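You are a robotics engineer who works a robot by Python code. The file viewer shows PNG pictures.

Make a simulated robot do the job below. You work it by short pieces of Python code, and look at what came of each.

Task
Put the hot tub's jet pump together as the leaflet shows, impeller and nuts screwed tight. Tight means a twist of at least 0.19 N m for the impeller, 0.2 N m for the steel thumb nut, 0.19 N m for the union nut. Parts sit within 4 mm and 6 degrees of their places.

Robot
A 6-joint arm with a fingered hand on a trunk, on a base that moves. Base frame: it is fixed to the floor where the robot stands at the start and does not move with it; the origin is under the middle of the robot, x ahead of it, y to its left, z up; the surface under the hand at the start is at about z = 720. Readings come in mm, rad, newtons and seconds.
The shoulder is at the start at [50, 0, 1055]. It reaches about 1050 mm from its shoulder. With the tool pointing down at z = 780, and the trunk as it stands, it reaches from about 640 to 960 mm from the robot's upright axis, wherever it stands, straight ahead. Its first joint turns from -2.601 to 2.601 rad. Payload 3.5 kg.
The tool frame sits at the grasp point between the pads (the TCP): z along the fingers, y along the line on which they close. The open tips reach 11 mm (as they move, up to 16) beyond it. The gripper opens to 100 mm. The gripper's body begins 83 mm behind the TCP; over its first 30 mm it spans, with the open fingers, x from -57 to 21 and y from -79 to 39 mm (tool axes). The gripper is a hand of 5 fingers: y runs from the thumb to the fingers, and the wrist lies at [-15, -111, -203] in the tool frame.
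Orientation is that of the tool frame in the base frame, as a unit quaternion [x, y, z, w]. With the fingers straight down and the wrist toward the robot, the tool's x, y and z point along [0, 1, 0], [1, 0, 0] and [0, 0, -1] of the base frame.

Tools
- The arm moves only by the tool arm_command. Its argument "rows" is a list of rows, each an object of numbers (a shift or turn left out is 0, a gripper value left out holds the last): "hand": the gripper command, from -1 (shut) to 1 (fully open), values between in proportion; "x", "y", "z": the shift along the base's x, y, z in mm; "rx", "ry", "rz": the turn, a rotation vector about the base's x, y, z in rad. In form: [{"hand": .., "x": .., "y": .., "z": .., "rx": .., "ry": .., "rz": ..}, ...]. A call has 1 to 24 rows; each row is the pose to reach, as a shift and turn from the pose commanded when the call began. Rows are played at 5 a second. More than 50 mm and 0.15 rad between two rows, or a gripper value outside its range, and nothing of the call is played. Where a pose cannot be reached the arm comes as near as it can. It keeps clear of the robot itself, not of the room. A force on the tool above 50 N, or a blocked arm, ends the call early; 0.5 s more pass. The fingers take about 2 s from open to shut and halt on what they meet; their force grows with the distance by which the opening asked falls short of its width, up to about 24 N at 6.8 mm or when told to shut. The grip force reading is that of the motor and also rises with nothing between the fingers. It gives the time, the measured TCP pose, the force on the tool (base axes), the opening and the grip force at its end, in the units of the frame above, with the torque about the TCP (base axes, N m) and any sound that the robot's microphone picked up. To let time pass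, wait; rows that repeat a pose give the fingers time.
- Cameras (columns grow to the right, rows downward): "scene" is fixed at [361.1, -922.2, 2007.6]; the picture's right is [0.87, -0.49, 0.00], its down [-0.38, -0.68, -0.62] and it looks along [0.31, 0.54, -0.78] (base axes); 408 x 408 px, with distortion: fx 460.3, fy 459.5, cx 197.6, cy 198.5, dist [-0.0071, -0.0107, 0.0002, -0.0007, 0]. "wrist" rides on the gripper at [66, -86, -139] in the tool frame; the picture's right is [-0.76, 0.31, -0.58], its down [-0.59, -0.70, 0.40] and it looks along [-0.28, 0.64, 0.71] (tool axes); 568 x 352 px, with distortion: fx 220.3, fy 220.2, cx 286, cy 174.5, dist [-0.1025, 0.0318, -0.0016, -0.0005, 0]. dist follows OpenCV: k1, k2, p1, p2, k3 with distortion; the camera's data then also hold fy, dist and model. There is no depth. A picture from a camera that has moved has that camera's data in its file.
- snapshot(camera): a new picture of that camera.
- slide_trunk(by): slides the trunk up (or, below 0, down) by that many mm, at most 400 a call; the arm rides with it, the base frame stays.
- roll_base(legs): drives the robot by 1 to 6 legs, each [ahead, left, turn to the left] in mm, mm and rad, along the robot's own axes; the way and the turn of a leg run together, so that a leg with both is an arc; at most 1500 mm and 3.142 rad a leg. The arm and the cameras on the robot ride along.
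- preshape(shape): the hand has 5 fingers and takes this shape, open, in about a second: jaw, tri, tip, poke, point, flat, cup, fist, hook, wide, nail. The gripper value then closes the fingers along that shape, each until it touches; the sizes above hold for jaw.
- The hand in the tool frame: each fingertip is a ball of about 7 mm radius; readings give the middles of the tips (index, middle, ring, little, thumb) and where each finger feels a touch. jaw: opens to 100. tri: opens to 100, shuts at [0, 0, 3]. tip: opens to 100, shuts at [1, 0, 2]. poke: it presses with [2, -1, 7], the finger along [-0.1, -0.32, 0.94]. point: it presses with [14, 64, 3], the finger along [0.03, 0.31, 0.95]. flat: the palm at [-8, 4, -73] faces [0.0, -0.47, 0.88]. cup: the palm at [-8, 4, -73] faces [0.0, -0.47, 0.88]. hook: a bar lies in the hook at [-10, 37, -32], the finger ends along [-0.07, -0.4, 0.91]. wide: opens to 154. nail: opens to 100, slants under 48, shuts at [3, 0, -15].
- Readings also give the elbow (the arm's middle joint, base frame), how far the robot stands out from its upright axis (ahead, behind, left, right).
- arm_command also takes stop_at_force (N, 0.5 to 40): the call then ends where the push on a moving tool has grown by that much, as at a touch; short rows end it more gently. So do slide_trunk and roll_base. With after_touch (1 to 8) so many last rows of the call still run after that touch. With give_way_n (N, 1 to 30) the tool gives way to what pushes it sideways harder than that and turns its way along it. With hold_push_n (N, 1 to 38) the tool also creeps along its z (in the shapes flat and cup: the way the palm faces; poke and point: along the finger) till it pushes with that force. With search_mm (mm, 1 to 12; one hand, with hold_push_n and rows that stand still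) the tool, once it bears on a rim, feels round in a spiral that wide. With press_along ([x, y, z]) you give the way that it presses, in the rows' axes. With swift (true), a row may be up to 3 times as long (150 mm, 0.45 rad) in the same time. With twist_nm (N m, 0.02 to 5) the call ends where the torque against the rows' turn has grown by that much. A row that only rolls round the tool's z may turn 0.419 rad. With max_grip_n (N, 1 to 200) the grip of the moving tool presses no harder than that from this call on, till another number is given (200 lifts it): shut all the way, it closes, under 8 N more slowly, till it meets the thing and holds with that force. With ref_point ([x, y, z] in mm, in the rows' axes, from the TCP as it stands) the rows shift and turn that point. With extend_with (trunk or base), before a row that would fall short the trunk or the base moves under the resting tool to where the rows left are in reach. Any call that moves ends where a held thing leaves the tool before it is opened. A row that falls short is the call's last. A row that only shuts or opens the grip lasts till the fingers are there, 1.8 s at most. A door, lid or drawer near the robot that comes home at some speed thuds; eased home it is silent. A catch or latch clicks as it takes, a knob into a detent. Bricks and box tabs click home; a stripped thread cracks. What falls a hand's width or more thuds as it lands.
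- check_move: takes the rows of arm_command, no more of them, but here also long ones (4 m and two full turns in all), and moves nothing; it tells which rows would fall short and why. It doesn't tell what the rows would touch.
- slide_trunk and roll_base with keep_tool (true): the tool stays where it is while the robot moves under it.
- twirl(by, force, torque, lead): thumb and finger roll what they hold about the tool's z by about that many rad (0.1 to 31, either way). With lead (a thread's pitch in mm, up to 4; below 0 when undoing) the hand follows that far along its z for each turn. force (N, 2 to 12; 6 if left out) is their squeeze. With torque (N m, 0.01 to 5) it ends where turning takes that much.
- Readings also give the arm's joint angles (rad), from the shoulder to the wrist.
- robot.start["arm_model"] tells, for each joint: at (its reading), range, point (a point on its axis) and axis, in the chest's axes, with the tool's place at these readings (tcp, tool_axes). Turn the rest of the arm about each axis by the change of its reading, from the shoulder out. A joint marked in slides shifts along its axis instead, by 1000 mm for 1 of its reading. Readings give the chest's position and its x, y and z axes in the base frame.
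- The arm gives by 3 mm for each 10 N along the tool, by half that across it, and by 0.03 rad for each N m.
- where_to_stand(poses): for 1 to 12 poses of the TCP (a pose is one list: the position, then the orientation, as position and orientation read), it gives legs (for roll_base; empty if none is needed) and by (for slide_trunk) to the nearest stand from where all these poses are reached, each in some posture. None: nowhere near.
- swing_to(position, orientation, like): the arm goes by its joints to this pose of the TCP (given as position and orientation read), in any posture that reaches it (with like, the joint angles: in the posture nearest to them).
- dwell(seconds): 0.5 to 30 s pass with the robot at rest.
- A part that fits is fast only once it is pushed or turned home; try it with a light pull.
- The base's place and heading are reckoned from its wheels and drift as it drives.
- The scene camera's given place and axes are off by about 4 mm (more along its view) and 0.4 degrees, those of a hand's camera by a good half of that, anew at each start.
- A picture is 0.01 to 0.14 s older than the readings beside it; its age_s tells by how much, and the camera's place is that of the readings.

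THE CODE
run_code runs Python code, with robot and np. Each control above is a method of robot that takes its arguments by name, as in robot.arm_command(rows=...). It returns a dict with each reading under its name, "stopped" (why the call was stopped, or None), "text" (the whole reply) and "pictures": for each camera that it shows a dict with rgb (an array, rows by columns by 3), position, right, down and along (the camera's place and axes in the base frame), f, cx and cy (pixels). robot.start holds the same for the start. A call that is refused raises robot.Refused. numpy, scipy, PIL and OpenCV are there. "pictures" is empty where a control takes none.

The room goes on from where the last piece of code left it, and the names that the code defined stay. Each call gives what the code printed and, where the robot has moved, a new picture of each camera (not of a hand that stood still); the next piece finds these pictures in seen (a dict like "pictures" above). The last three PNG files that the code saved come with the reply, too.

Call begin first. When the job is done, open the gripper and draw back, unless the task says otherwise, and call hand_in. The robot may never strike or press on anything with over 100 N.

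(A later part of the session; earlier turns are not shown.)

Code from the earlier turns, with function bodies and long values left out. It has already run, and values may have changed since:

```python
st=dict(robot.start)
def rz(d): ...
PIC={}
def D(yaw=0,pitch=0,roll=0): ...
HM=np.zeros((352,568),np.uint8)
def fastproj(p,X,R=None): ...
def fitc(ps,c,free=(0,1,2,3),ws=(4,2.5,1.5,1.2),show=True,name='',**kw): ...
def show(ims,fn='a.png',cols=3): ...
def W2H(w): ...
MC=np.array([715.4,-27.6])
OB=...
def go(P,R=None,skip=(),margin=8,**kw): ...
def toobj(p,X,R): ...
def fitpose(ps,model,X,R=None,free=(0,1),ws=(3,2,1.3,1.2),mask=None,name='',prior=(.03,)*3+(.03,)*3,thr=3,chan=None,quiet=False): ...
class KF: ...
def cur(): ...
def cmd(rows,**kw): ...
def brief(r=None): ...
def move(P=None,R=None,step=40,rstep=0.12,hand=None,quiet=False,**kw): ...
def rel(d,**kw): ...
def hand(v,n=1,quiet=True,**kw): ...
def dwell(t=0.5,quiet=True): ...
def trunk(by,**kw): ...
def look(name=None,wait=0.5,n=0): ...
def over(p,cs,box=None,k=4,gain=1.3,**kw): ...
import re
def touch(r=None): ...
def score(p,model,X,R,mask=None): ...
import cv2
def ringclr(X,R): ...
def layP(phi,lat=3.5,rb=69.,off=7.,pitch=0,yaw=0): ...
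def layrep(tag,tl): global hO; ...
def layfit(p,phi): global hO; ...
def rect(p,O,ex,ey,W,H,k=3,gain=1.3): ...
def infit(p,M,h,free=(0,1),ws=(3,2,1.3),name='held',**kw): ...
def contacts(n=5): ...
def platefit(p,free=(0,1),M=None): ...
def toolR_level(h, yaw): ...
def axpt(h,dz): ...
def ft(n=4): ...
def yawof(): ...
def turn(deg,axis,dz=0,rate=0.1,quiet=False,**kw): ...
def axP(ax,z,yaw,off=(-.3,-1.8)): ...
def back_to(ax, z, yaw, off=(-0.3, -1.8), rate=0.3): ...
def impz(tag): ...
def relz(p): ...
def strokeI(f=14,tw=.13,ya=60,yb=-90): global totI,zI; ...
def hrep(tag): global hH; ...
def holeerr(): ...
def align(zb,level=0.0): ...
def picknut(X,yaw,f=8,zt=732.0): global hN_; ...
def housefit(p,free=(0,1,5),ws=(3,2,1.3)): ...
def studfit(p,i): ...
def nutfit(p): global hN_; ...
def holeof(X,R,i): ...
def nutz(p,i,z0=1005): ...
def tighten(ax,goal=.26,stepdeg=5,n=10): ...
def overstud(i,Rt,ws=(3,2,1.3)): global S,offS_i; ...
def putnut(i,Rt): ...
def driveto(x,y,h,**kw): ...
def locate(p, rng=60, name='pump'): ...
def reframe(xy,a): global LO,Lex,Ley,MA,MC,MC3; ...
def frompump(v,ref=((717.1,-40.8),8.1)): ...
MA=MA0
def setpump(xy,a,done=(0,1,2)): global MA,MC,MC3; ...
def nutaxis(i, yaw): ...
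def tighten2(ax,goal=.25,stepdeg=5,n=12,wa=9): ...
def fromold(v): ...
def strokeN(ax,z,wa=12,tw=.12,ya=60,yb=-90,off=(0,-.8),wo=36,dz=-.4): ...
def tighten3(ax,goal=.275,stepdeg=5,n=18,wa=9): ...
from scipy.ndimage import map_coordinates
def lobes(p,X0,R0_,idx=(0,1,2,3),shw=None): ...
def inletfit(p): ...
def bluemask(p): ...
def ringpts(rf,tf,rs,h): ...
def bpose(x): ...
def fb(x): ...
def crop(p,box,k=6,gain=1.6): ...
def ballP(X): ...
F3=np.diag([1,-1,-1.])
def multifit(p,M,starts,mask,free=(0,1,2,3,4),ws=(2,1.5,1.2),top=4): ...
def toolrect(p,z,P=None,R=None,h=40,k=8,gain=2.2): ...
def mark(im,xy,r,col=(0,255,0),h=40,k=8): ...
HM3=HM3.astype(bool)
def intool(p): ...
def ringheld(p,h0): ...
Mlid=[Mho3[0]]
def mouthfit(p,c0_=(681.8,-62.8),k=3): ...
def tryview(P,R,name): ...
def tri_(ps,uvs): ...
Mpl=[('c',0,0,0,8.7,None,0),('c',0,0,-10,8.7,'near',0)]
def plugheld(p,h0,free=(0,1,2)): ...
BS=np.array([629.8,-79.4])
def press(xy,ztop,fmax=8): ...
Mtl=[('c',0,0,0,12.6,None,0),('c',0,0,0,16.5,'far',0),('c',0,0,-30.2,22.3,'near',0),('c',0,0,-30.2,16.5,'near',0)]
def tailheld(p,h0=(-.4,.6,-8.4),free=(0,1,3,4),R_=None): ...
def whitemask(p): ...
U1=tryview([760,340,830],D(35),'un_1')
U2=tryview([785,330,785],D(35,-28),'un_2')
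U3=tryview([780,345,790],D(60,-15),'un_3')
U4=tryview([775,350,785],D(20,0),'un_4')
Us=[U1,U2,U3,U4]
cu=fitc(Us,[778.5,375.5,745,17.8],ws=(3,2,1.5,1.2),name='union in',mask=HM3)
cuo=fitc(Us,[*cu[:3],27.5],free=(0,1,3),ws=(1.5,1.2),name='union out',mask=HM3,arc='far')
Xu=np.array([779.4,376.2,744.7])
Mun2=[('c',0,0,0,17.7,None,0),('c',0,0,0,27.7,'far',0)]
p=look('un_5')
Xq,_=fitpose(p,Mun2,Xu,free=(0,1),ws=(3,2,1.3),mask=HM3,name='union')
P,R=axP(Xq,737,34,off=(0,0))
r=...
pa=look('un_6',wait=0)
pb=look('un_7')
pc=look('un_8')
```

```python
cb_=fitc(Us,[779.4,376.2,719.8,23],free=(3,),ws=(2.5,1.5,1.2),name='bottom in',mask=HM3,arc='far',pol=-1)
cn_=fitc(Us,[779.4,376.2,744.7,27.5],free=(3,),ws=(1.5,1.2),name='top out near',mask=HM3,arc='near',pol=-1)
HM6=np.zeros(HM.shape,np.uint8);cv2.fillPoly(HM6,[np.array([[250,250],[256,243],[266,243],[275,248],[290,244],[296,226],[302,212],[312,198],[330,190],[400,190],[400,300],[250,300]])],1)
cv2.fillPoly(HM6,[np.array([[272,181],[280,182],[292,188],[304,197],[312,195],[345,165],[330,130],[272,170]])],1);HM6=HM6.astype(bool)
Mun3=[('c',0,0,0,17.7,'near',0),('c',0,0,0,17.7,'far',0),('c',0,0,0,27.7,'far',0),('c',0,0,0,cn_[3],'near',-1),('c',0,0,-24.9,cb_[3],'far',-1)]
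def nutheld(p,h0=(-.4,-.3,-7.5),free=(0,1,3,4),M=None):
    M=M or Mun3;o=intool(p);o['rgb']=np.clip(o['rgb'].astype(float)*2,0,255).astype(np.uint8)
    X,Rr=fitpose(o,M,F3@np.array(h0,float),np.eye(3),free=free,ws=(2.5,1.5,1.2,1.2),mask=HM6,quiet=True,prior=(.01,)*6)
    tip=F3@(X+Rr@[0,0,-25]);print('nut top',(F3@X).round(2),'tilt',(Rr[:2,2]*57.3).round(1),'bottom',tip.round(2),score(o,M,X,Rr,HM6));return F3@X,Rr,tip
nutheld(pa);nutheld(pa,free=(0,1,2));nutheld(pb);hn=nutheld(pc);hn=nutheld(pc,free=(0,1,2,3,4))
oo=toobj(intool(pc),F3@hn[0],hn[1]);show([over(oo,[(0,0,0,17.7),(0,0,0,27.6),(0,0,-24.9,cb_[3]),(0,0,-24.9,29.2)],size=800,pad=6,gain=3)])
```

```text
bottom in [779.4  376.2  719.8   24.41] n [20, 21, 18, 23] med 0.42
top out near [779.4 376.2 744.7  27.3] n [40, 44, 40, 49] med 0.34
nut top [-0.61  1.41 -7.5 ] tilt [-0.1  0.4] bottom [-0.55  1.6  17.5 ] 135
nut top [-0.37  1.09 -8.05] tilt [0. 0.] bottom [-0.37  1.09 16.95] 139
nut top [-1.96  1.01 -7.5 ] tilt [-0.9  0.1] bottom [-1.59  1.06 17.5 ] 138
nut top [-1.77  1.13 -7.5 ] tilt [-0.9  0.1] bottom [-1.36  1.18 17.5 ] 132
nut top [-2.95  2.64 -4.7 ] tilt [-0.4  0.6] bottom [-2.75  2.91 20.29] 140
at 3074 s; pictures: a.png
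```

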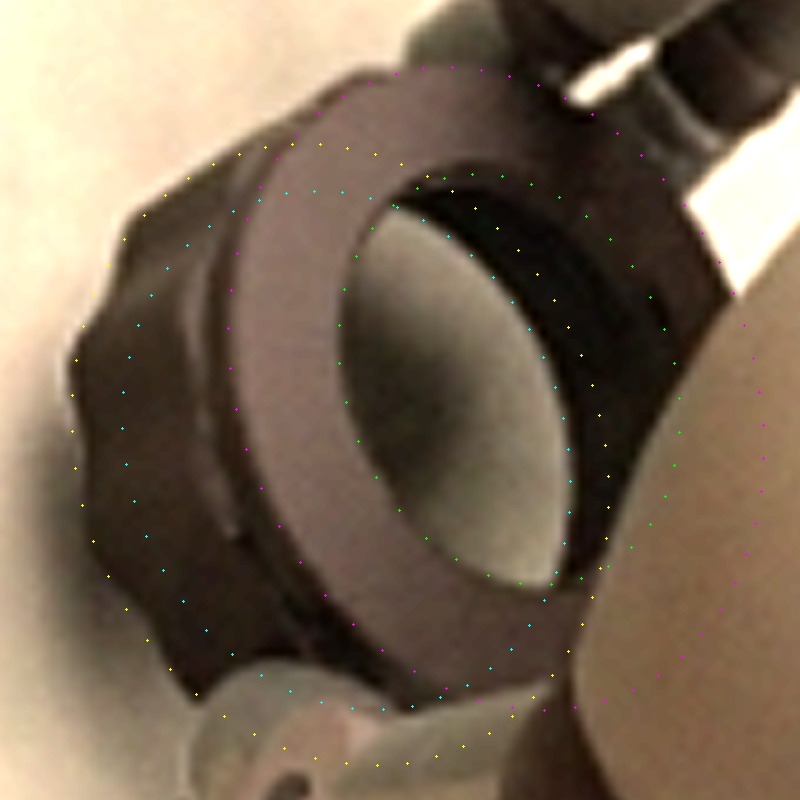

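```python
go([735,350,900],D(34),quiet=True,step=25,skip=('union',));OB.pop('union')
go([690,260,1130],D(30),quiet=True,step=30);print(touch())
go([690,-95,1130],D(30),quiet=True,step=30)
trunk(60,keep_tool=True)
go([696,-92,1100],D(30),quiet=True,step=12);print(touch())
p=look('un_9');hn=nutheld(p,h0=(-1.6,.8,-7.8))
NM=np.zeros(HM.shape,np.uint8);cv2.fillPoly(NM,[np.array([[237,212],[244,195],[258,186],[272,179],[300,190],[310,210],[296,246],[252,252],[239,230]])],1);NM=NM.astype(bool)|HM3|HM6
Xq,_=fitpose(p,Mtl,[681.8,-64,1059.7],free=(0,1),ws=(3,2,1.3,1.2),mask=NM,name='tail')
lid=fitpose(p,Mlid,[*MC,992.3],rz(MA),free=(0,1,2),ws=(3,2,1.3),mask=HM|NM,name='lid',prior=(.003,)*6)[0]
show([over(p,[(*Xq,12.6),(*Xq,16.5),(Xq[0],Xq[1],Xq[2]-30.2,22.3)],size=800,pad=35,gain=1.6)])
```

```text
[[6.4, 28.3, 1.7], [-7.8, 28.4, 3.8], -, -, [-1.3, -28.3, 2.7]]
P [ 691.   -94.5 1129.3] ypr [30.2  0.1  0.2] F [-0.2, 0.5, -0.5] M [-0.03, 0.0, -0.01] w 53.3 g 9.2 touch: [[6.7, 28.4, 0.9], [-8.9, 27.6, 4.2], -, -, [-0.4, -27.4, 3.0]] | stops so far: 1
chest [-30.9, -109.4, 1068.1]
[[7.6, 27.9, 1.6], [-8.2, 28.1, 3.6], -, -, [-1.4, -28.1, 2.8]]
nut top [-1.79  0.79 -7.8 ] tilt [-0.4  0.5] bottom [-1.59  0.99 17.2 ] 120
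tail X [ 682.11  -64.84 1059.7 ] axis [0. 0.] yaw 0.0 n [152] med 0.19
lid X [682.02 -63.23 991.75] axis [0. 0.] yaw 17.9 n [127] med 0.17
at 3085 s; pictures: scene, wrist, a.png
```

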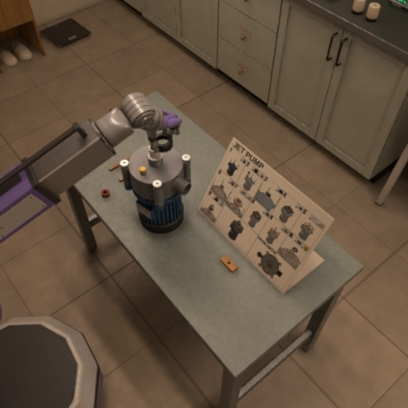

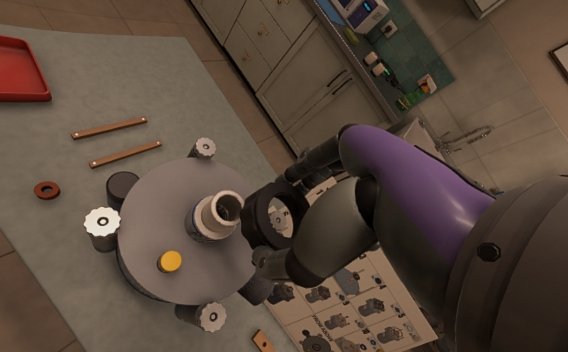

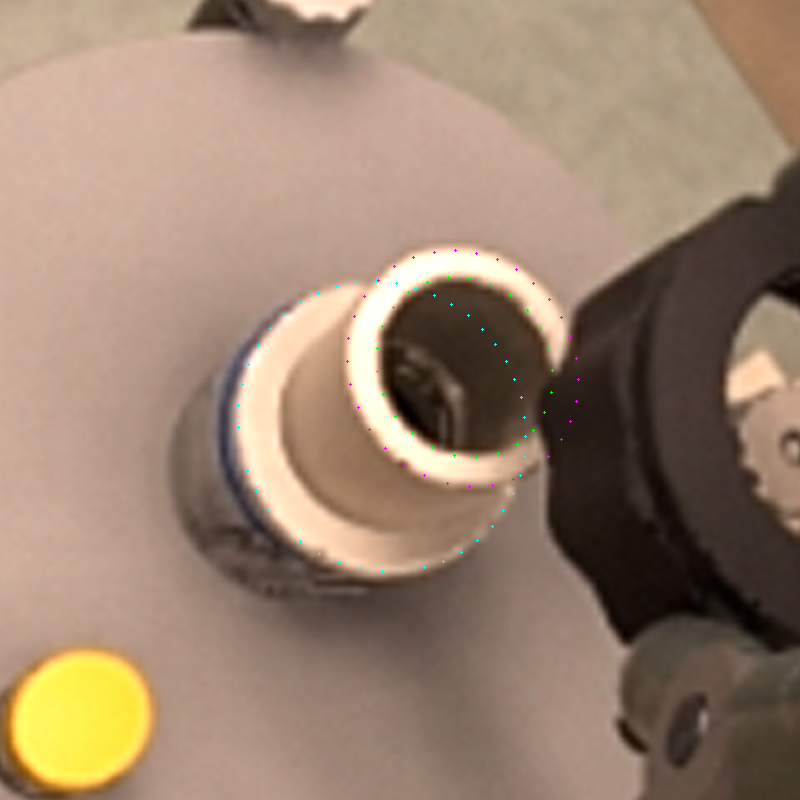

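```python
offn=(-1.5,.7);AT=np.array([682.0,-64.5]);yw=30
P,R=axP(AT,1088,yw,off=offn);move(P,R,step=8,quiet=True)
P[2]=1060;r=move(P,R,step=3,stop_at_force=2)
p=look('un_10');hn=nutheld(p,h0=(-1.6,.8,-7.8));ims=[over(p,[(*AT,1059.7,12.6),(*AT,1059.7,16.5)],size=500,pad=25,gain=2)]
if not r['stopped']:
  for z in (1055,1051,1047):
    P[2]=z;r=move(P,R,step=1,stop_at_force=2,quiet=True);a=ft(1);p=look(f'un_z{z}',wait=0);print(cur()[0],touch());ims.append(over(p,[(*AT,1059.7,12.6),(*AT,1059.7,16.5)],size=500,pad=25,gain=2))
    if r['stopped'] or a[2]>1.2: break
show(ims,cols=2)
```

```text
P [ 680.3  -63.4 1059.8] ypr [30.1  0.   0. ] F [-0.6, -0.3, 0.1] M [0.0, -0.02, 0.0] w 53.3 g 9.1 touch: [[6.8, 28.0, 1.8], [-7.5, 28.0, 3.8], -, -, [-0.7, -28.5, 2.9]] | stops so far: 1
nut top [-2.21  0.92 -7.8 ] tilt [2.  0.9] bottom [-3.08  1.32 17.18] 103
F [ 0.33 -0.44 -0.18] M [ 0.04 -0.01  0.05]
[ 680.91  -63.4  1055.03] [[6.4, 28.0, 2.6], [-7.8, 27.5, 3.0], -, -, [-1.0, -28.4, 2.8]]
F [ 0.4   0.05 -0.36] M [ 0.03 -0.01  0.02]
[ 680.74  -63.43 1050.83] [[7.3, 28.2, 1.7], [-8.1, 28.8, 3.7], -, -, [-2.0, -27.8, 2.5]]
F [ 0.29  0.   -0.27] M [0.02 0.   0.02]
[ 680.62  -63.52 1047.09] [[6.8, 28.4, 2.5], [-7.8, 28.2, 4.3], -, -, [-0.2, -27.6, 3.3]]
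at 3095 s; pictures: scene, wrist, a.png
```

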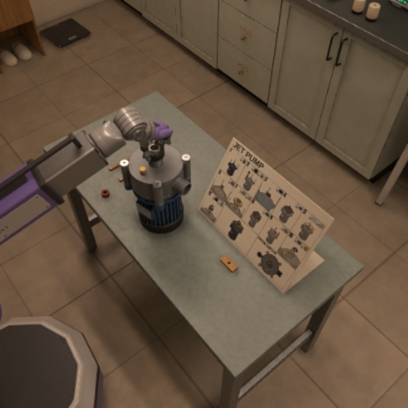

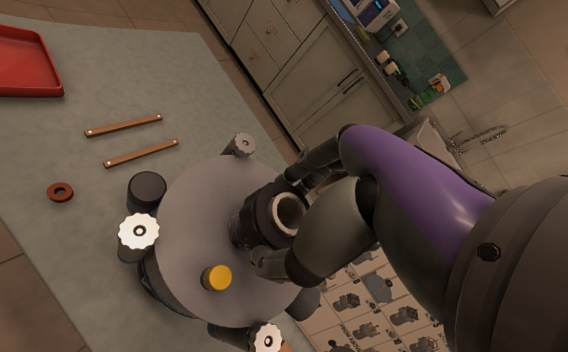

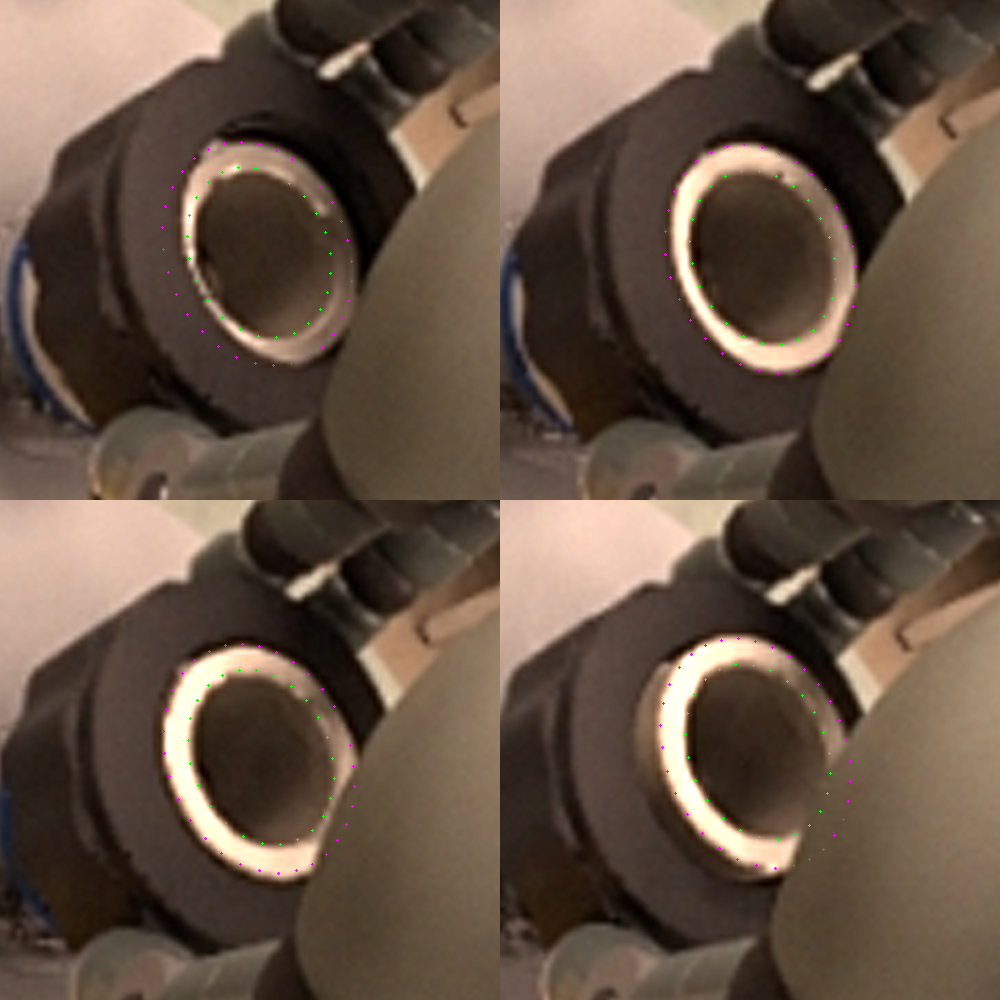

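```python
AX=np.array([681.7,-63.5])
P,R=axP(AX,1042,yw,off=offn);r=move(P,R,step=1,stop_at_force=2);ft(1)
ims=[]
if not r['stopped']:
  for z in (1038,1035,1032,1029,1026):
    P[2]=z;r=move(P,R,step=1,stop_at_force=2,quiet=True);a=ft(1);p=look(f'un_z{z}',wait=0);print(cur()[0],touch(),re.findall('heard: (.*)',r['text']));nutheld(p,h0=(-1.6,.8,-7.8),M=[Mun3[0],Mun3[2],Mun3[3]]);ims.append(crop(p,(225,170,325,270),4,2.4))
    if r['stopped'] or a[2]>1.2: break
show(ims,cols=3)
```

```text
P [ 680.4  -62.6 1042. ] ypr [30. -0.  0.] F [-0.3, -0.1, 0.6] M [0.0, -0.01, 0.01] w 53.3 g 8.9 touch: [[7.2, 28.4, 1.9], [-8.0, 28.4, 4.3], -, -, [-1.0, -28.3, 2.2]] | stops so far: 1
F [ 0.13  0.1  -0.69] M [ 0.02  0.04 -0.01]
F [ 0.01  0.11 -0.42] M [-0.01  0.01  0.  ]
[ 680.34  -62.54 1038.01] [[6.7, 27.5, 2.5], [-8.3, 27.4, 3.9], -, -, [-0.1, -28.0, 2.8]] []
nut top [-1.65  0.96 -7.8 ] tilt [-0.7  1.8] bottom [-1.36  1.74 17.19] 85
F [-0.08  0.35 -0.97] M [ 0.    0.01 -0.03]
[ 680.52  -62.47 1034.89] [[7.1, 27.7, 2.4], [-7.5, 27.5, 3.6], -, -, [-0.9, -27.8, 3.0]] []
nut top [-1.78  1.13 -7.8 ] tilt [-0.3  2.1] bottom [-1.66  2.05 17.18] 86
P [ 680.4  -62.  1032.7] ypr [30.  -0.2  0.1] F [-1.9, 0.0, -0.6] M [-0.02, 0.01, 0.0] w 53.3 g 8.5 touch: [[6.7, 27.9, 2.0], [-8.0, 28.2, 3.9], -, -, [-0.7, -28.0, 2.9]] | stops so far: 1 | stopped in row 3: force
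F [-1.3   0.72 -0.58] M [-0.03  0.    0.  ]
[ 680.41  -61.95 1032.7 ] [[6.8, 28.7, 1.9], [-7.4, 27.7, 3.4], -, -, [-1.0, -28.3, 2.2]] []
nut top [-1.71  1.16 -7.8 ] tilt [2.7 2.9] bottom [-2.9   2.41 17.14] 81
at 3102 s; pictures: scene, wrist, a.png
```

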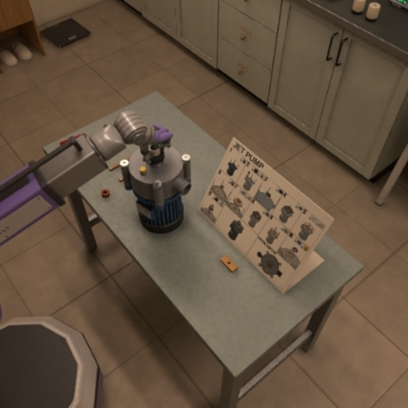

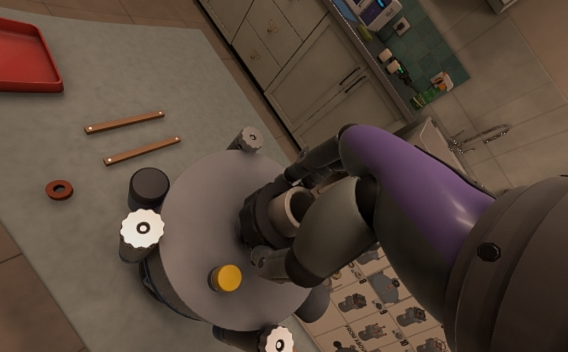

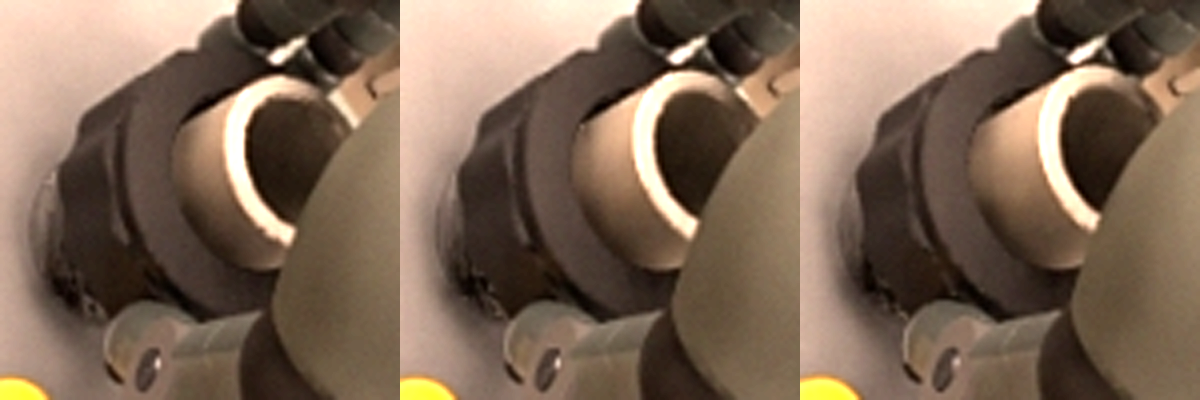

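```python
AX=np.array([681.4,-62.8])
z0=cur()[0][2]
r=turn(-110,AX,rate=.1,hold_push_n=2,twist_nm=.12);a=ft(2);print(r['text'].split('\n')[-3:])
p=look('un_11',wait=0);nutheld(p,h0=(-1.6,.8,-7.8),M=[Mun3[0],Mun3[2],Mun3[3]])
s=robot.snapshot(camera='scene')['pictures']['scene']
show([crop(p,(225,170,325,270),6,2.4),crop(s,(125,120,185,180),10,1.4)],cols=2)
```

```text
P [ 682.9  -61.8 1031.2] ypr [-79.8  -0.    0. ] F [1.3, -1.1, 1.9] M [-0.02, 0.02, 0.06] w 53.6 g 9.5 touch: [[6.8, 28.0, 1.7], [-8.3, 27.9, 3.8], -, -, [-0.4, -27.4, 3.6]] | stops so far: 1
F [0.37 0.72 1.12] M [ 0.01 -0.01  0.04]
['chest position: [-31.0, -109.0, 1068.1]', 'chest axes: [[0.9998, -0.0202, -0.0008], [0.0202, 0.9998, -0.001], [0.0008, 0.001, 1.0]]', 'stops so far: 1']
nut top [-1.95  1.15 -7.8 ] tilt [2.6 3.1] bottom [-3.08  2.49 17.14] 70
at 3107 s; pictures: scene, wrist, a.png
```

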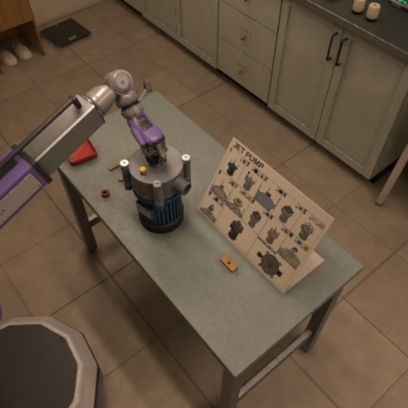

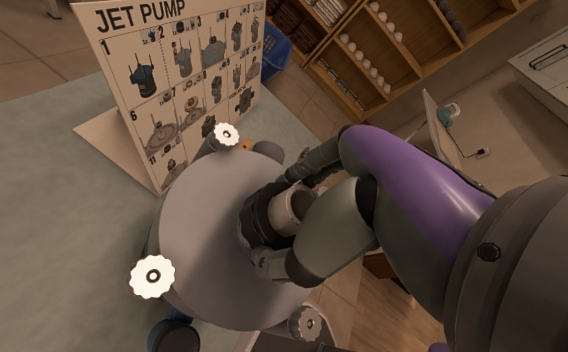

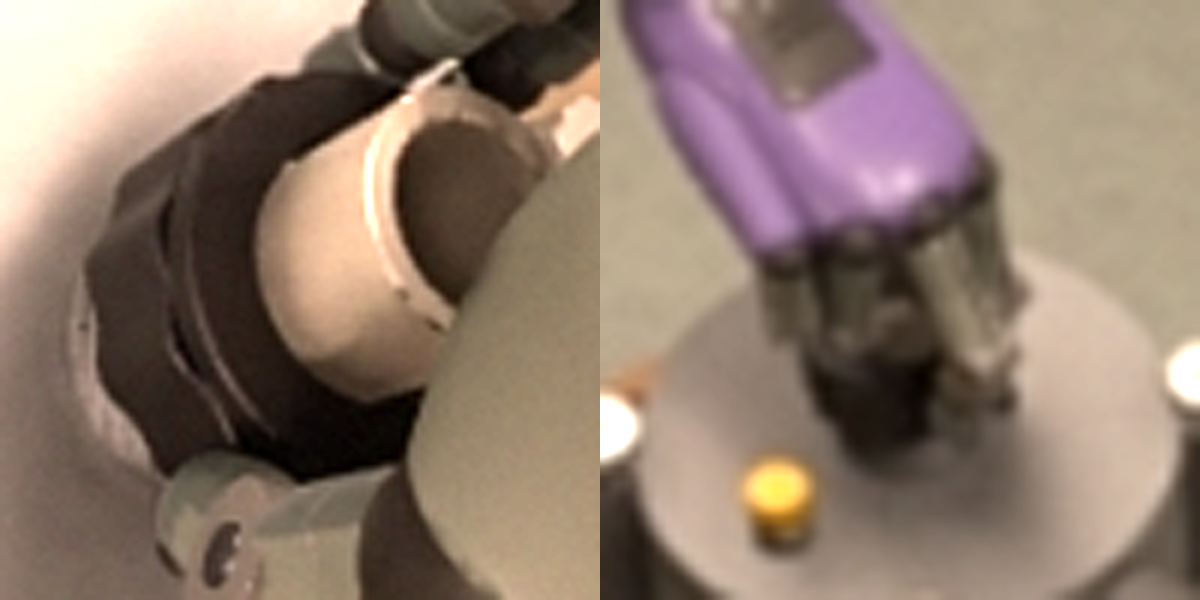

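```python
rel([0,0,1.5],step=.75,quiet=True);ft(2);print(touch());rel([0,0,-1.2],step=.6,quiet=True)
offu=(-.8,0)
def strokeU(z,wa=50,tw=.12,ya=60,yb=-88,dz=-.9,f=14):
    hand(W2H(68),4,max_grip_n=200)
    back_to(AX,z,ya,offu,rate=.14)
    p=look(f'unS{len(PIC)}',wait=0)
    hand(W2H(61),1,max_grip_n=f);r=hand(W2H(wa),5,max_grip_n=f);print('grip',r['gripper_width'],r['grip_force'],r['mean force'],touch())
    y0=yawof();r=turn(yb-y0,AX,dz=dz,rate=.12,twist_nm=tw);a=ft(1);print('turned',round(y0-yawof()));return r,y0-yawof(),p
def nutz(p):
    P_=dict(p);P_['rgb']=np.clip(p['rgb'].astype(float)*2,0,255).astype(np.uint8)
    best=None
    for z in (1033,1035,1037,1039):
        X,_=fitpose(P_,[Mun3[0],Mun3[3]],[*AX,z],free=(2,),ws=(1.5,1.2,1.2),mask=HM3,quiet=True);s_=score(P_,[Mun3[0],Mun3[3]],X,np.eye(3),HM3)
        if best is None or s_>best[0]: best=(s_,X[2])
    print('nut top z',best);return best[1]
r,dg,p=strokeU(1031);tot=110+dg;zz=nutz(p)
show([over(p,[(*AX,zz,17.7),(*AX,zz,27.3)],size=700,pad=18,gain=2.4)])
```

```text
F [ 0.47  1.96 -1.86] M [-0.01 -0.01  0.04]
[[6.4, 28.0, 2.1], [-7.6, 27.8, 3.8], -, -, [-0.9, -29.1, 2.9]]
grip 53.8 13.4 [0.02, 0.9, 0.18] [[6.9, 28.8, 3.7], [-9.2, 28.8, 3.8], -, -, [-0.3, -28.2, 3.4]]
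P [ 682.2  -62.7 1030.7] ypr [-88.1   0.   -0. ] F [1.9, -1.0, 0.4] M [0.0, 0.0, 0.03] w 52.2 g 8.2 touch: [[6.7, 28.7, 2.6], [-8.6, 28.7, 3.7], -, -, [-0.5, -28.4, 2.8]] | stops so far: 1
F [ 2.32 -0.96  0.89] M [0.06 0.01 0.04]
turned 148
nut top z (np.int64(64), np.float64(1040.2802932643467))
at 3124 s; pictures: scene, wrist, a.png
```

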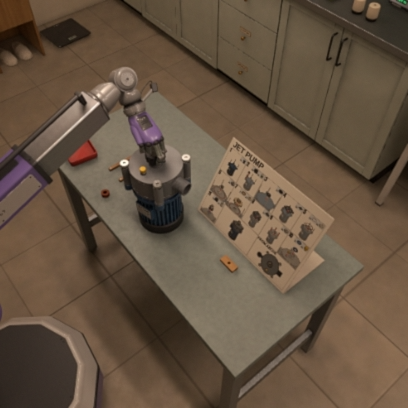

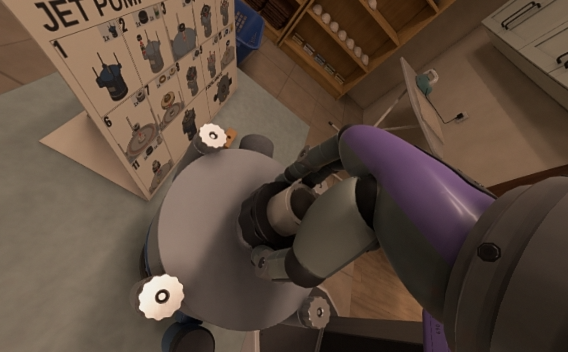

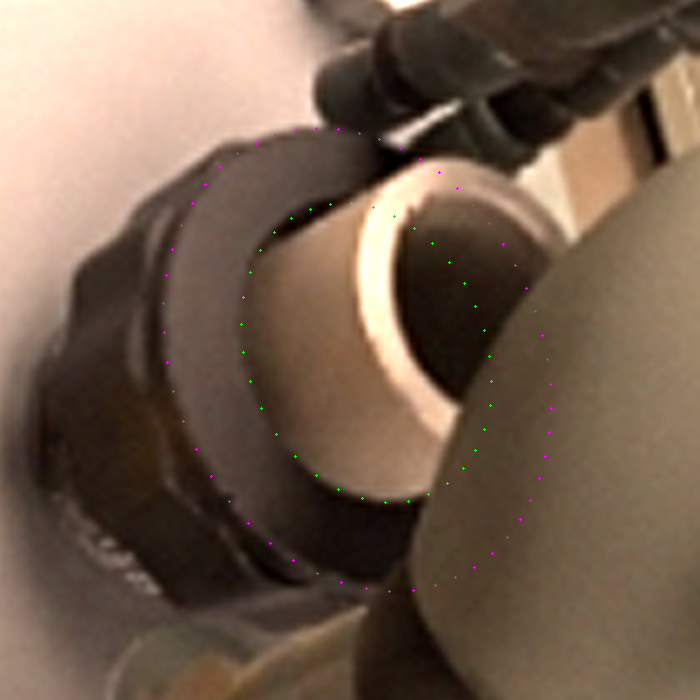

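```python
AX=np.array([681.55,-62.85]);ims=[]
for k in range(4):
    r,dg,p=strokeU(max(1029.3,1030.5-.5*k));tot+=dg;zz=nutz(p);ims.append(over(p,[(*AX,zz,17.7),(*AX,zz,27.3)],size=400,pad=18,gain=2.4));print('total',round(tot))
    if r['stopped']: print(r['stopped']);break
show(ims,cols=4)
```

```text
grip 52.5 10.2 [-0.09, 0.14, 0.12] [[7.0, 28.5, 3.6], [-7.4, 28.1, 4.4], -, -, [-0.3, -29.6, 3.1]]
P [ 683.1  -62.9 1029.2] ypr [-88.   -0.1   0. ] F [-0.3, -0.5, -0.1] M [0.01, 0.06, 0.03] w 53.7 g 11.6 touch: [[6.0, 28.9, 3.8], [-8.4, 28.7, 4.3], -, -, [1.7, -28.0, 3.2]] | stops so far: 1
F [-0.73 -1.17  0.32] M [-0.03  0.01  0.05]
turned 148
nut top z (np.int64(68), np.float64(1039.441241554594))
total 406
grip 52.3 8.4 [0.31, 0.46, 0.16] [[7.2, 28.4, 3.5], [-7.7, 29.3, 3.6], -, -, [-0.2, -28.5, 2.5]]
P [ 682.5  -62.5 1029.8] ypr [-88.1   0.1  -0. ] F [-0.7, -2.5, 0.4] M [0.03, -0.04, 0.02] w 52.2 g 9.3 touch: [[8.2, 28.6, 3.3], [-6.7, 30.0, 3.3], -, -, [1.9, -27.8, 2.8]] | stops so far: 1
F [ 0.03 -2.5   1.08] M [-0.06 -0.02  0.02]
turned 148
nut top z (np.int64(68), np.float64(1038.823985621293))
total 554
grip 52.6 9.2 [0.75, -0.52, 0.26] [[8.2, 28.3, 3.2], [-7.0, 28.9, 3.9], -, -, [-0.1, -29.1, 2.7]]
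P [ 681.6  -62.6 1028.8] ypr [-88.    0.1  -0.1] F [1.7, -2.7, -0.5] M [-0.05, 0.02, 0.04] w 53.8 g 13.8 touch: [[8.0, 28.7, 1.7], [-7.0, 29.0, 4.0], -, -, [1.6, -28.3, 3.6]] | stops so far: 1
F [ 1.25 -2.12  2.03] M [-0.04 -0.01 -0.06]
turned 148
nut top z (np.int64(66), np.float64(1037.9162280152736))
total 702
grip 52.4 7.8 [0.2, -0.37, 0.28] [[7.9, 27.0, 3.0], [-7.4, 28.1, 4.4], -, -, [-0.1, -28.3, 3.2]]
P [ 682.5  -62.5 1027.9] ypr [-88.    0.1   0.1] F [-0.4, -4.4, -1.0] M [0.0, -0.02, 0.03] w 52.5 g 8.3 touch: [[8.4, 27.7, 2.3], [-8.2, 28.5, 4.5], -, -, [0.5, -28.4, 2.2]] | stops so far: 1
F [-1.31 -3.79  0.03] M [-0.02  0.01  0.03]
turned 148
nut top z (np.int64(65), np.float64(1036.0528081146667))
total 850
at 3185 s; pictures: scene, wrist, a.png
```

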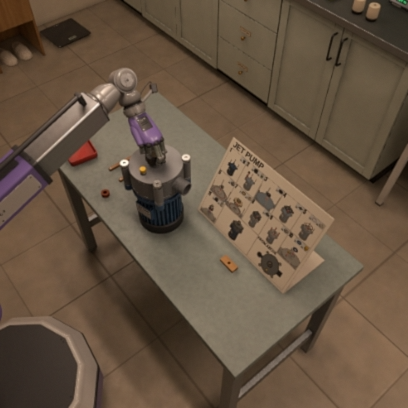

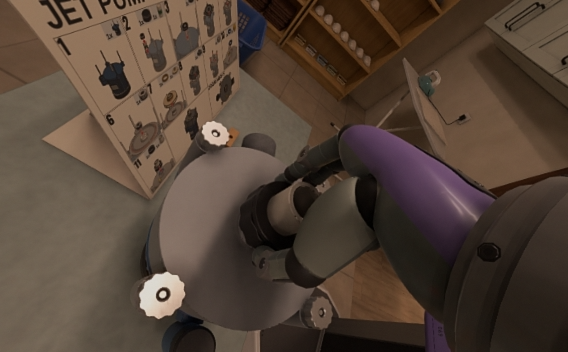

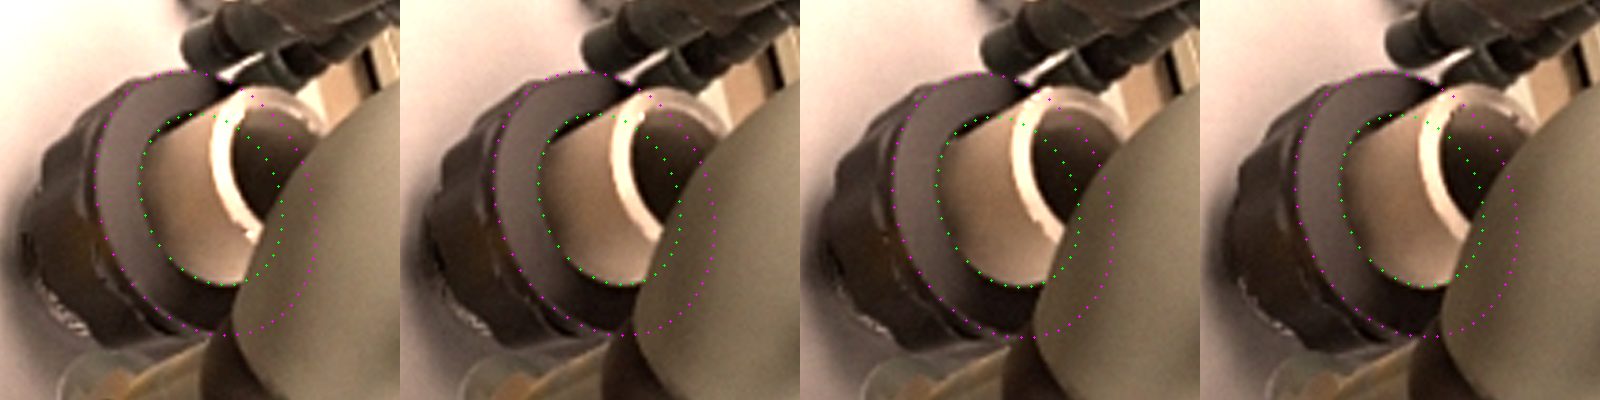

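```python
AX=np.array([681.55,-63.1]);offu=(-.7,-.2);ims=[]
for k in range(4):
    r,dg,p=strokeU(1029.3,dz=-.7);tot+=dg;zz=nutz(p);ims.append(over(p,[(*AX,zz,17.7),(*AX,zz,27.3)],size=400,pad=18,gain=2.4));print('total',round(tot))
    if r['stopped']: print(r['stopped']);break
show(ims,cols=4)
```

```text
grip 51.7 6.6 [0.35, 0.1, 0.28] [[8.9, 26.5, 3.6], [-6.7, 28.1, 3.8], -, -, [1.0, -29.2, 2.5]]
P [ 681.8  -63.  1029.5] ypr [-88.   -0.1  -0.1] F [-0.3, -0.2, 0.0] M [-0.03, -0.02, 0.03] w 52.3 g 8.1 touch: [[8.1, 27.9, 3.8], [-7.2, 27.1, 4.4], -, -, [2.0, -29.8, 2.9]] | stops so far: 1
F [ 0.25 -1.06  0.55] M [-0.01  0.03  0.03]
turned 148
nut top z (np.int64(56), np.float64(1036.33197066379))
total 998
grip 52.7 8.7 [0.12, -0.45, 0.21] [[8.5, 27.8, 2.7], [-7.4, 28.3, 3.3], -, -, [0.7, -28.8, 3.6]]
P [ 680.5  -62.6 1028.6] ypr [-10.5   0.3   0.2] F [-1.4, -2.9, 0.2] M [0.01, -0.01, 0.08] w 52.4 g 7.6 touch: [[8.3, 27.6, 3.6], [-7.5, 29.1, 3.4], -, -, [1.3, -29.3, 3.0]] | stops so far: 1 | stopped in row 12: the torque grew by the amount asked; the commanded pose is now the measured one
F [-1.51 -1.87 -0.13] M [ 0.   -0.01  0.08]
turned 70
nut top z (np.int64(61), np.float64(1036.3442907231884))
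total 1069
stopped in row 12: the torque grew by the amount asked; the commanded pose is now the measured one
at 3213 s; pictures: scene, wrist, a.png
```

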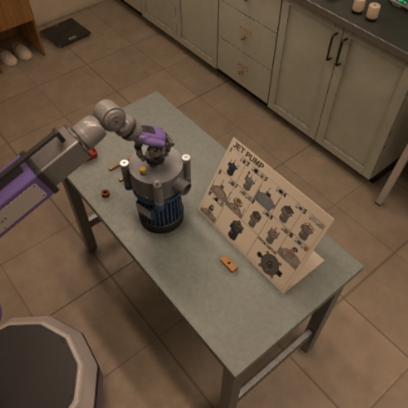

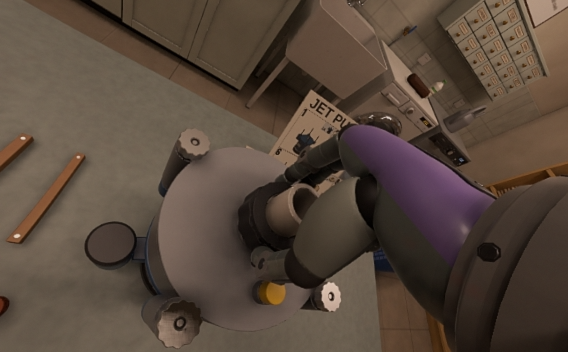

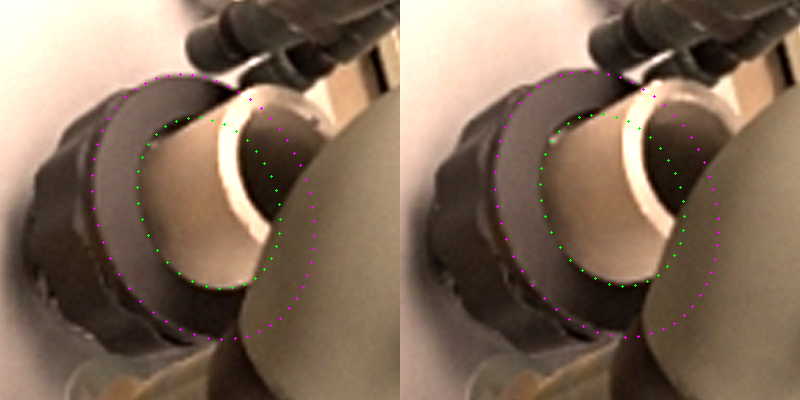

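```python
def tightenU(ax,goal=.29,stepdeg=5,n=20,wa=46):
    ax=np.array(ax,float);hand(W2H(61),2,max_grip_n=200);hand(W2H(54),2);r=hand(W2H(wa),4);a=ft(1);print(r['gripper_width'],r['grip_force'],touch());peak=0;log=[]
    for k in range(n):
        if st['gripper_width']<wa+1.5 or np.linalg.norm(a[:2])>9: print('bad grip');break
        d=np.clip(a[:2]*.08,-.4,.4) if np.linalg.norm(a[:2])>2 else np.zeros(2)
        if d.any(): cmd([{'x':d[0],'y':d[1]}]);ax=ax+d
        r=turn(-stepdeg,ax,rate=.03,quiet=True)
        if 'heard' in r['text']: print('HEARD',re.findall('heard: (.*)',r['text']))
        r=dwell(.5);a=np.array([*r['mean force'],*r['moment']]);log.append((round(yawof()),a[5],round(float(np.linalg.norm(a[:2])),1),st['gripper_width']))
        if a[5]>=max(peak-.01,.22):
            ms=[dwell(.5)['moment'][2] for _ in range(4)];m=np.mean(ms);peak=max(peak,m);log.append(('mean',round(m,3)))
            if m>=goal: print('TIGHT');break
        if r['stopped'] or yawof()<-86: break
    print([tuple(float(v) if not isinstance(v,str) else v for v in l) for l in log]);print('peak',round(peak,3),touch());return peak
hand(W2H(68),4,max_grip_n=200);back_to(AX,1029.3,55,offu,rate=.14);print('free',ft(4))
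pa=look('unT0',wait=0)
pk=tightenU(AX)
pb=look('unT1',wait=0)
show([crop(x,(215,160,335,280),5,2.2) for x in (pa,pb)])
```

```text
F [-0.11 -0.13 -0.22] M [-0.01  0.01  0.02]
free [-0.11 -0.13 -0.22 -0.01  0.01  0.02]
F [-0.54 -2.53 -0.26] M [-0.05 -0.01 -0.02]
49.3 11.1 [[8.8, 26.6, 3.9], [-6.8, 27.8, 2.9], -, -, [1.4, -28.3, 3.0]]
TIGHT
[(50.0, 0.26, 2.1, 49.7), ('mean', 0.278), (45.0, 0.37, 3.1, 49.6), ('mean', 0.362)]
peak 0.362 [[8.8, 27.0, 4.0], [-6.6, 27.2, 4.8], -, -, [0.9, -28.6, 2.4]]
at 3232 s; pictures: scene, wrist, a.png
```

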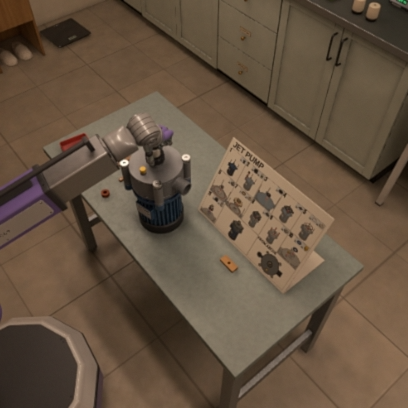

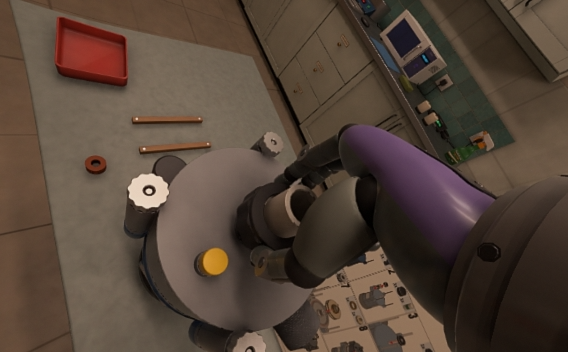

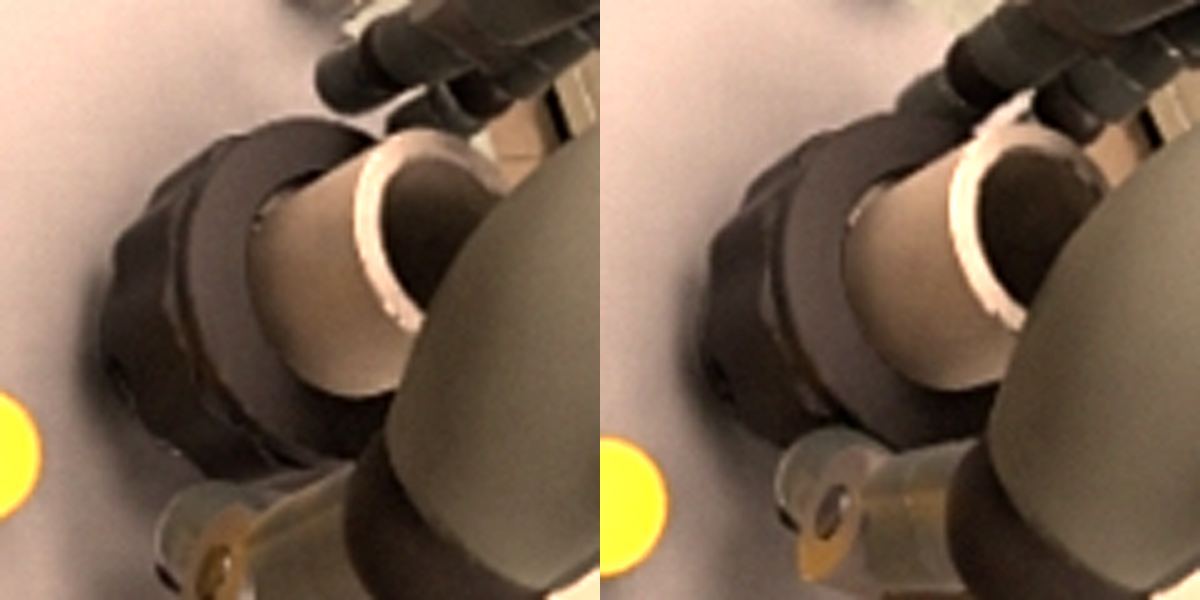

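```python
r=hand(W2H(68),5,max_grip_n=200,quiet=False);rel([0,0,20],step=5,quiet=True);rel([0,0,45],step=12,quiet=True)
OB['shaft']=(*MC,900,1036,30);V6=[]
for dx,dy,z,yw,pt in ((5,-25,1095,MA,0),(15,-45,1088,MA,-30),(25,-25,1088,MA+35,-30),(10,-40,1095,MA-40,-10)):
    go([MC[0]+dx,MC[1]+dy,z],D(yw,pt),quiet=True,margin=5);V6.append(look(f'fin_{len(V6)}'))
Xq,Rq=fitpose(V6,Mtl[:2],[681.6,-63.5,1059.5],np.eye(3),free=(0,1,2,3,4),ws=(3,2,1.3,1.2),mask=HM3,name='tail',prior=(.003,)*6)
B6=[dict(v,rgb=np.clip(v['rgb'].astype(float)*2,0,255).astype(np.uint8)) for v in V6]
Xn,Rn=fitpose(B6,[Mun3[2],Mun3[3]],[681.5,-63,1034.5],np.eye(3),free=(0,1,2,3,4),ws=(2.5,1.5,1.2),mask=HM3,name='nut',prior=(.003,)*6)
Xp_,Rp_=fitpose(V6,Mpl,[*BS,1013],free=(0,1,2,3,4),ws=(3,2,1.3),mask=HM3,name='plug',prior=(.01,)*6)
for v in V6: fitpose(v,Mlid,[*MC,992.3],rz(MA),free=(0,1,2),ws=(3,2,1.3),mask=HM,name='lid',prior=(.003,)*6)
show([over(v,[(*Xq,12.6),(*Xq,16.5),(*Xn,27.5),(*Xp_,8.7)],size=640,pad=22,gain=1.9) for v in V6],cols=2)
```

```text
P [ 681.3  -62.6 1029.2] ypr [45.2  0.1  0.2] F [-0.3, -0.4, -0.7] M [-0.02, 0.02, 0.02] w 68.3 g 0.0 mean force: [-0.01, -0.9, 0.13] | stops so far: 1
tail X [ 681.11  -63.85 1060.24] axis [-0.2 -0.1] yaw -0.0 n [109, 122, 118, 121] med 0.32
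nut X [ 681.24  -63.17 1034.46] axis [-0.1 -0.6] yaw -0.0 n [104, 106, 96, 107] med 0.29
plug X [ 629.02  -80.42 1013.74] axis [ 2.8 -0.2] yaw 0.0 n [45, 61, 60, 52] med 0.37
lid X [681.46 -62.58 991.47] axis [0. 0.] yaw 17.9 n [157] med 0.16
lid X [681.14 -63.18 992.47] axis [0. 0.] yaw 17.9 n [113] med 0.23
lid X [680.77 -63.95 992.54] axis [0. 0.] yaw 17.9 n [116] med 0.19
lid X [680.79 -62.92 991.82] axis [0. 0.] yaw 17.9 n [133] med 0.16
at 3247 s; pictures: scene, wrist, a.png
```

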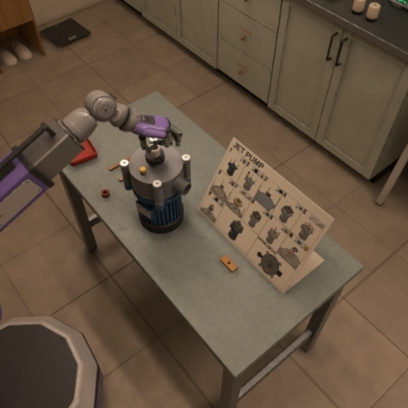

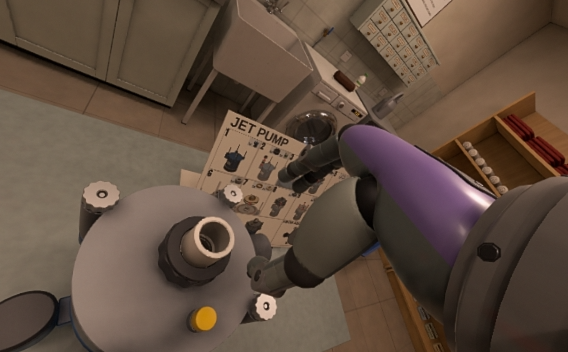

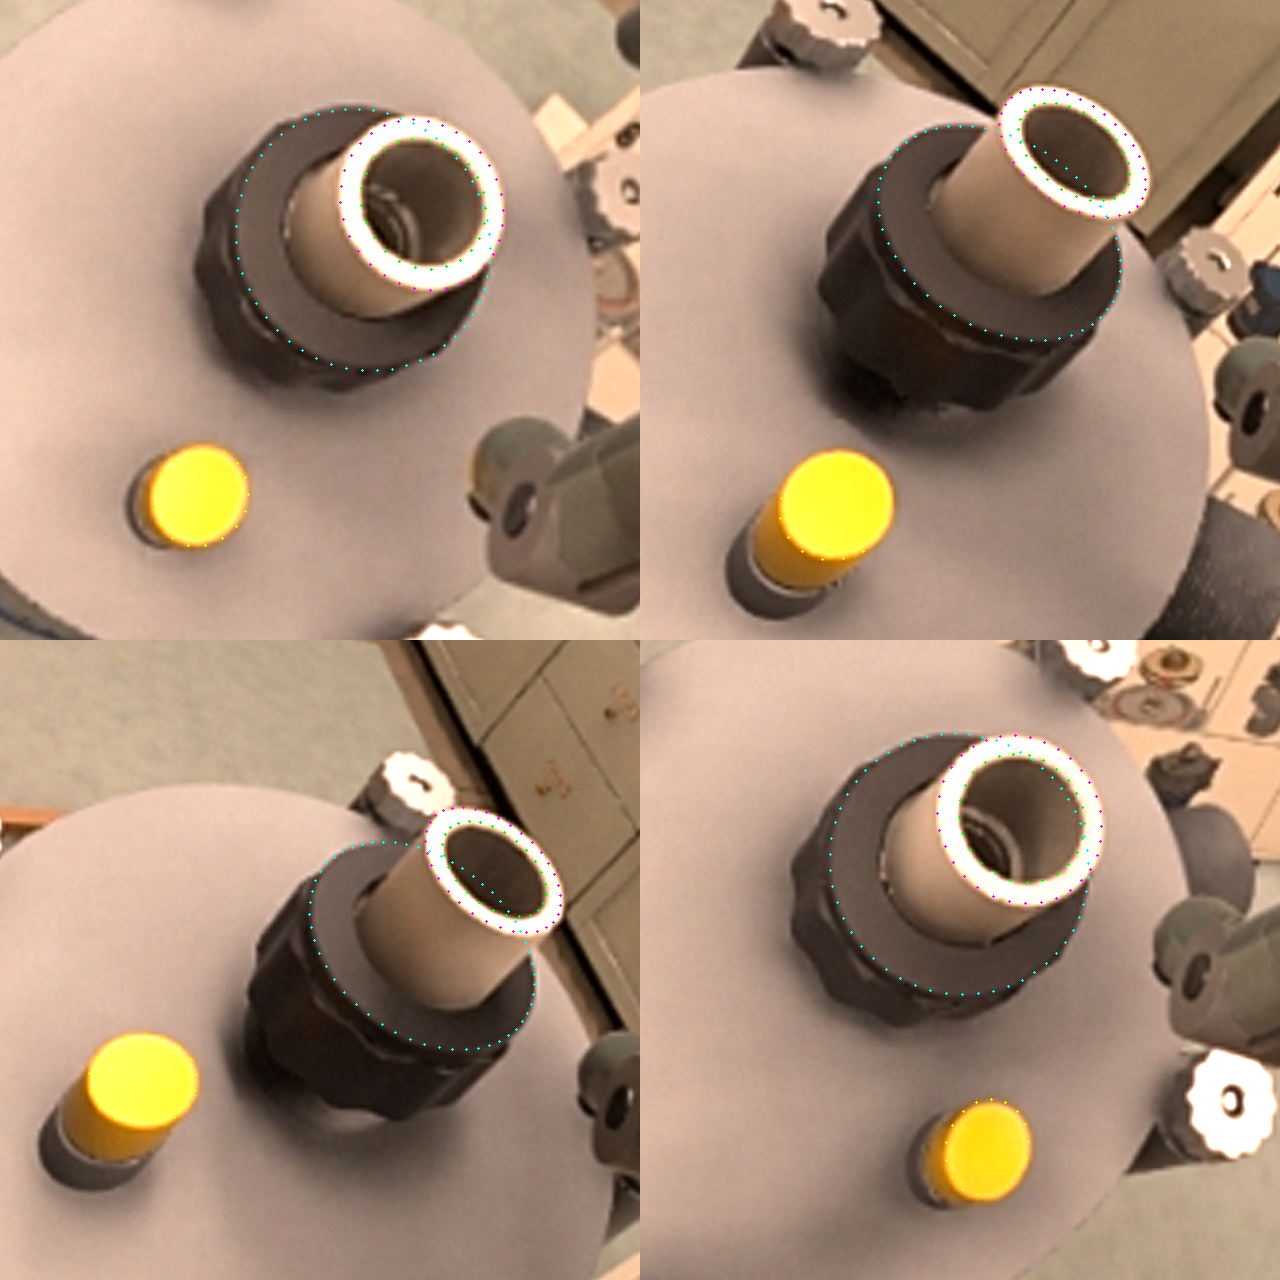

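```python
go([690,-120,1150],D(0),quiet=True)
go([600,-380,1150],D(-20),quiet=True)
s0=robot.start['pictures']['scene'];s1=robot.snapshot(camera='scene')['pictures']['scene']
show([crop(s,(35,80,375,340),2.4,1.3) for s in (s0,s1)],cols=2)
O=np.array([900,560,722.]);ims=[rect(s,O,np.array([0,-1,0.]),np.array([-1,0,0.]),450,450,k=1.7) for s in (s0,s1)]
show(ims,'b.png',cols=2)
```

```text
at 3250 s; pictures: scene, wrist, a.png, b.png
```

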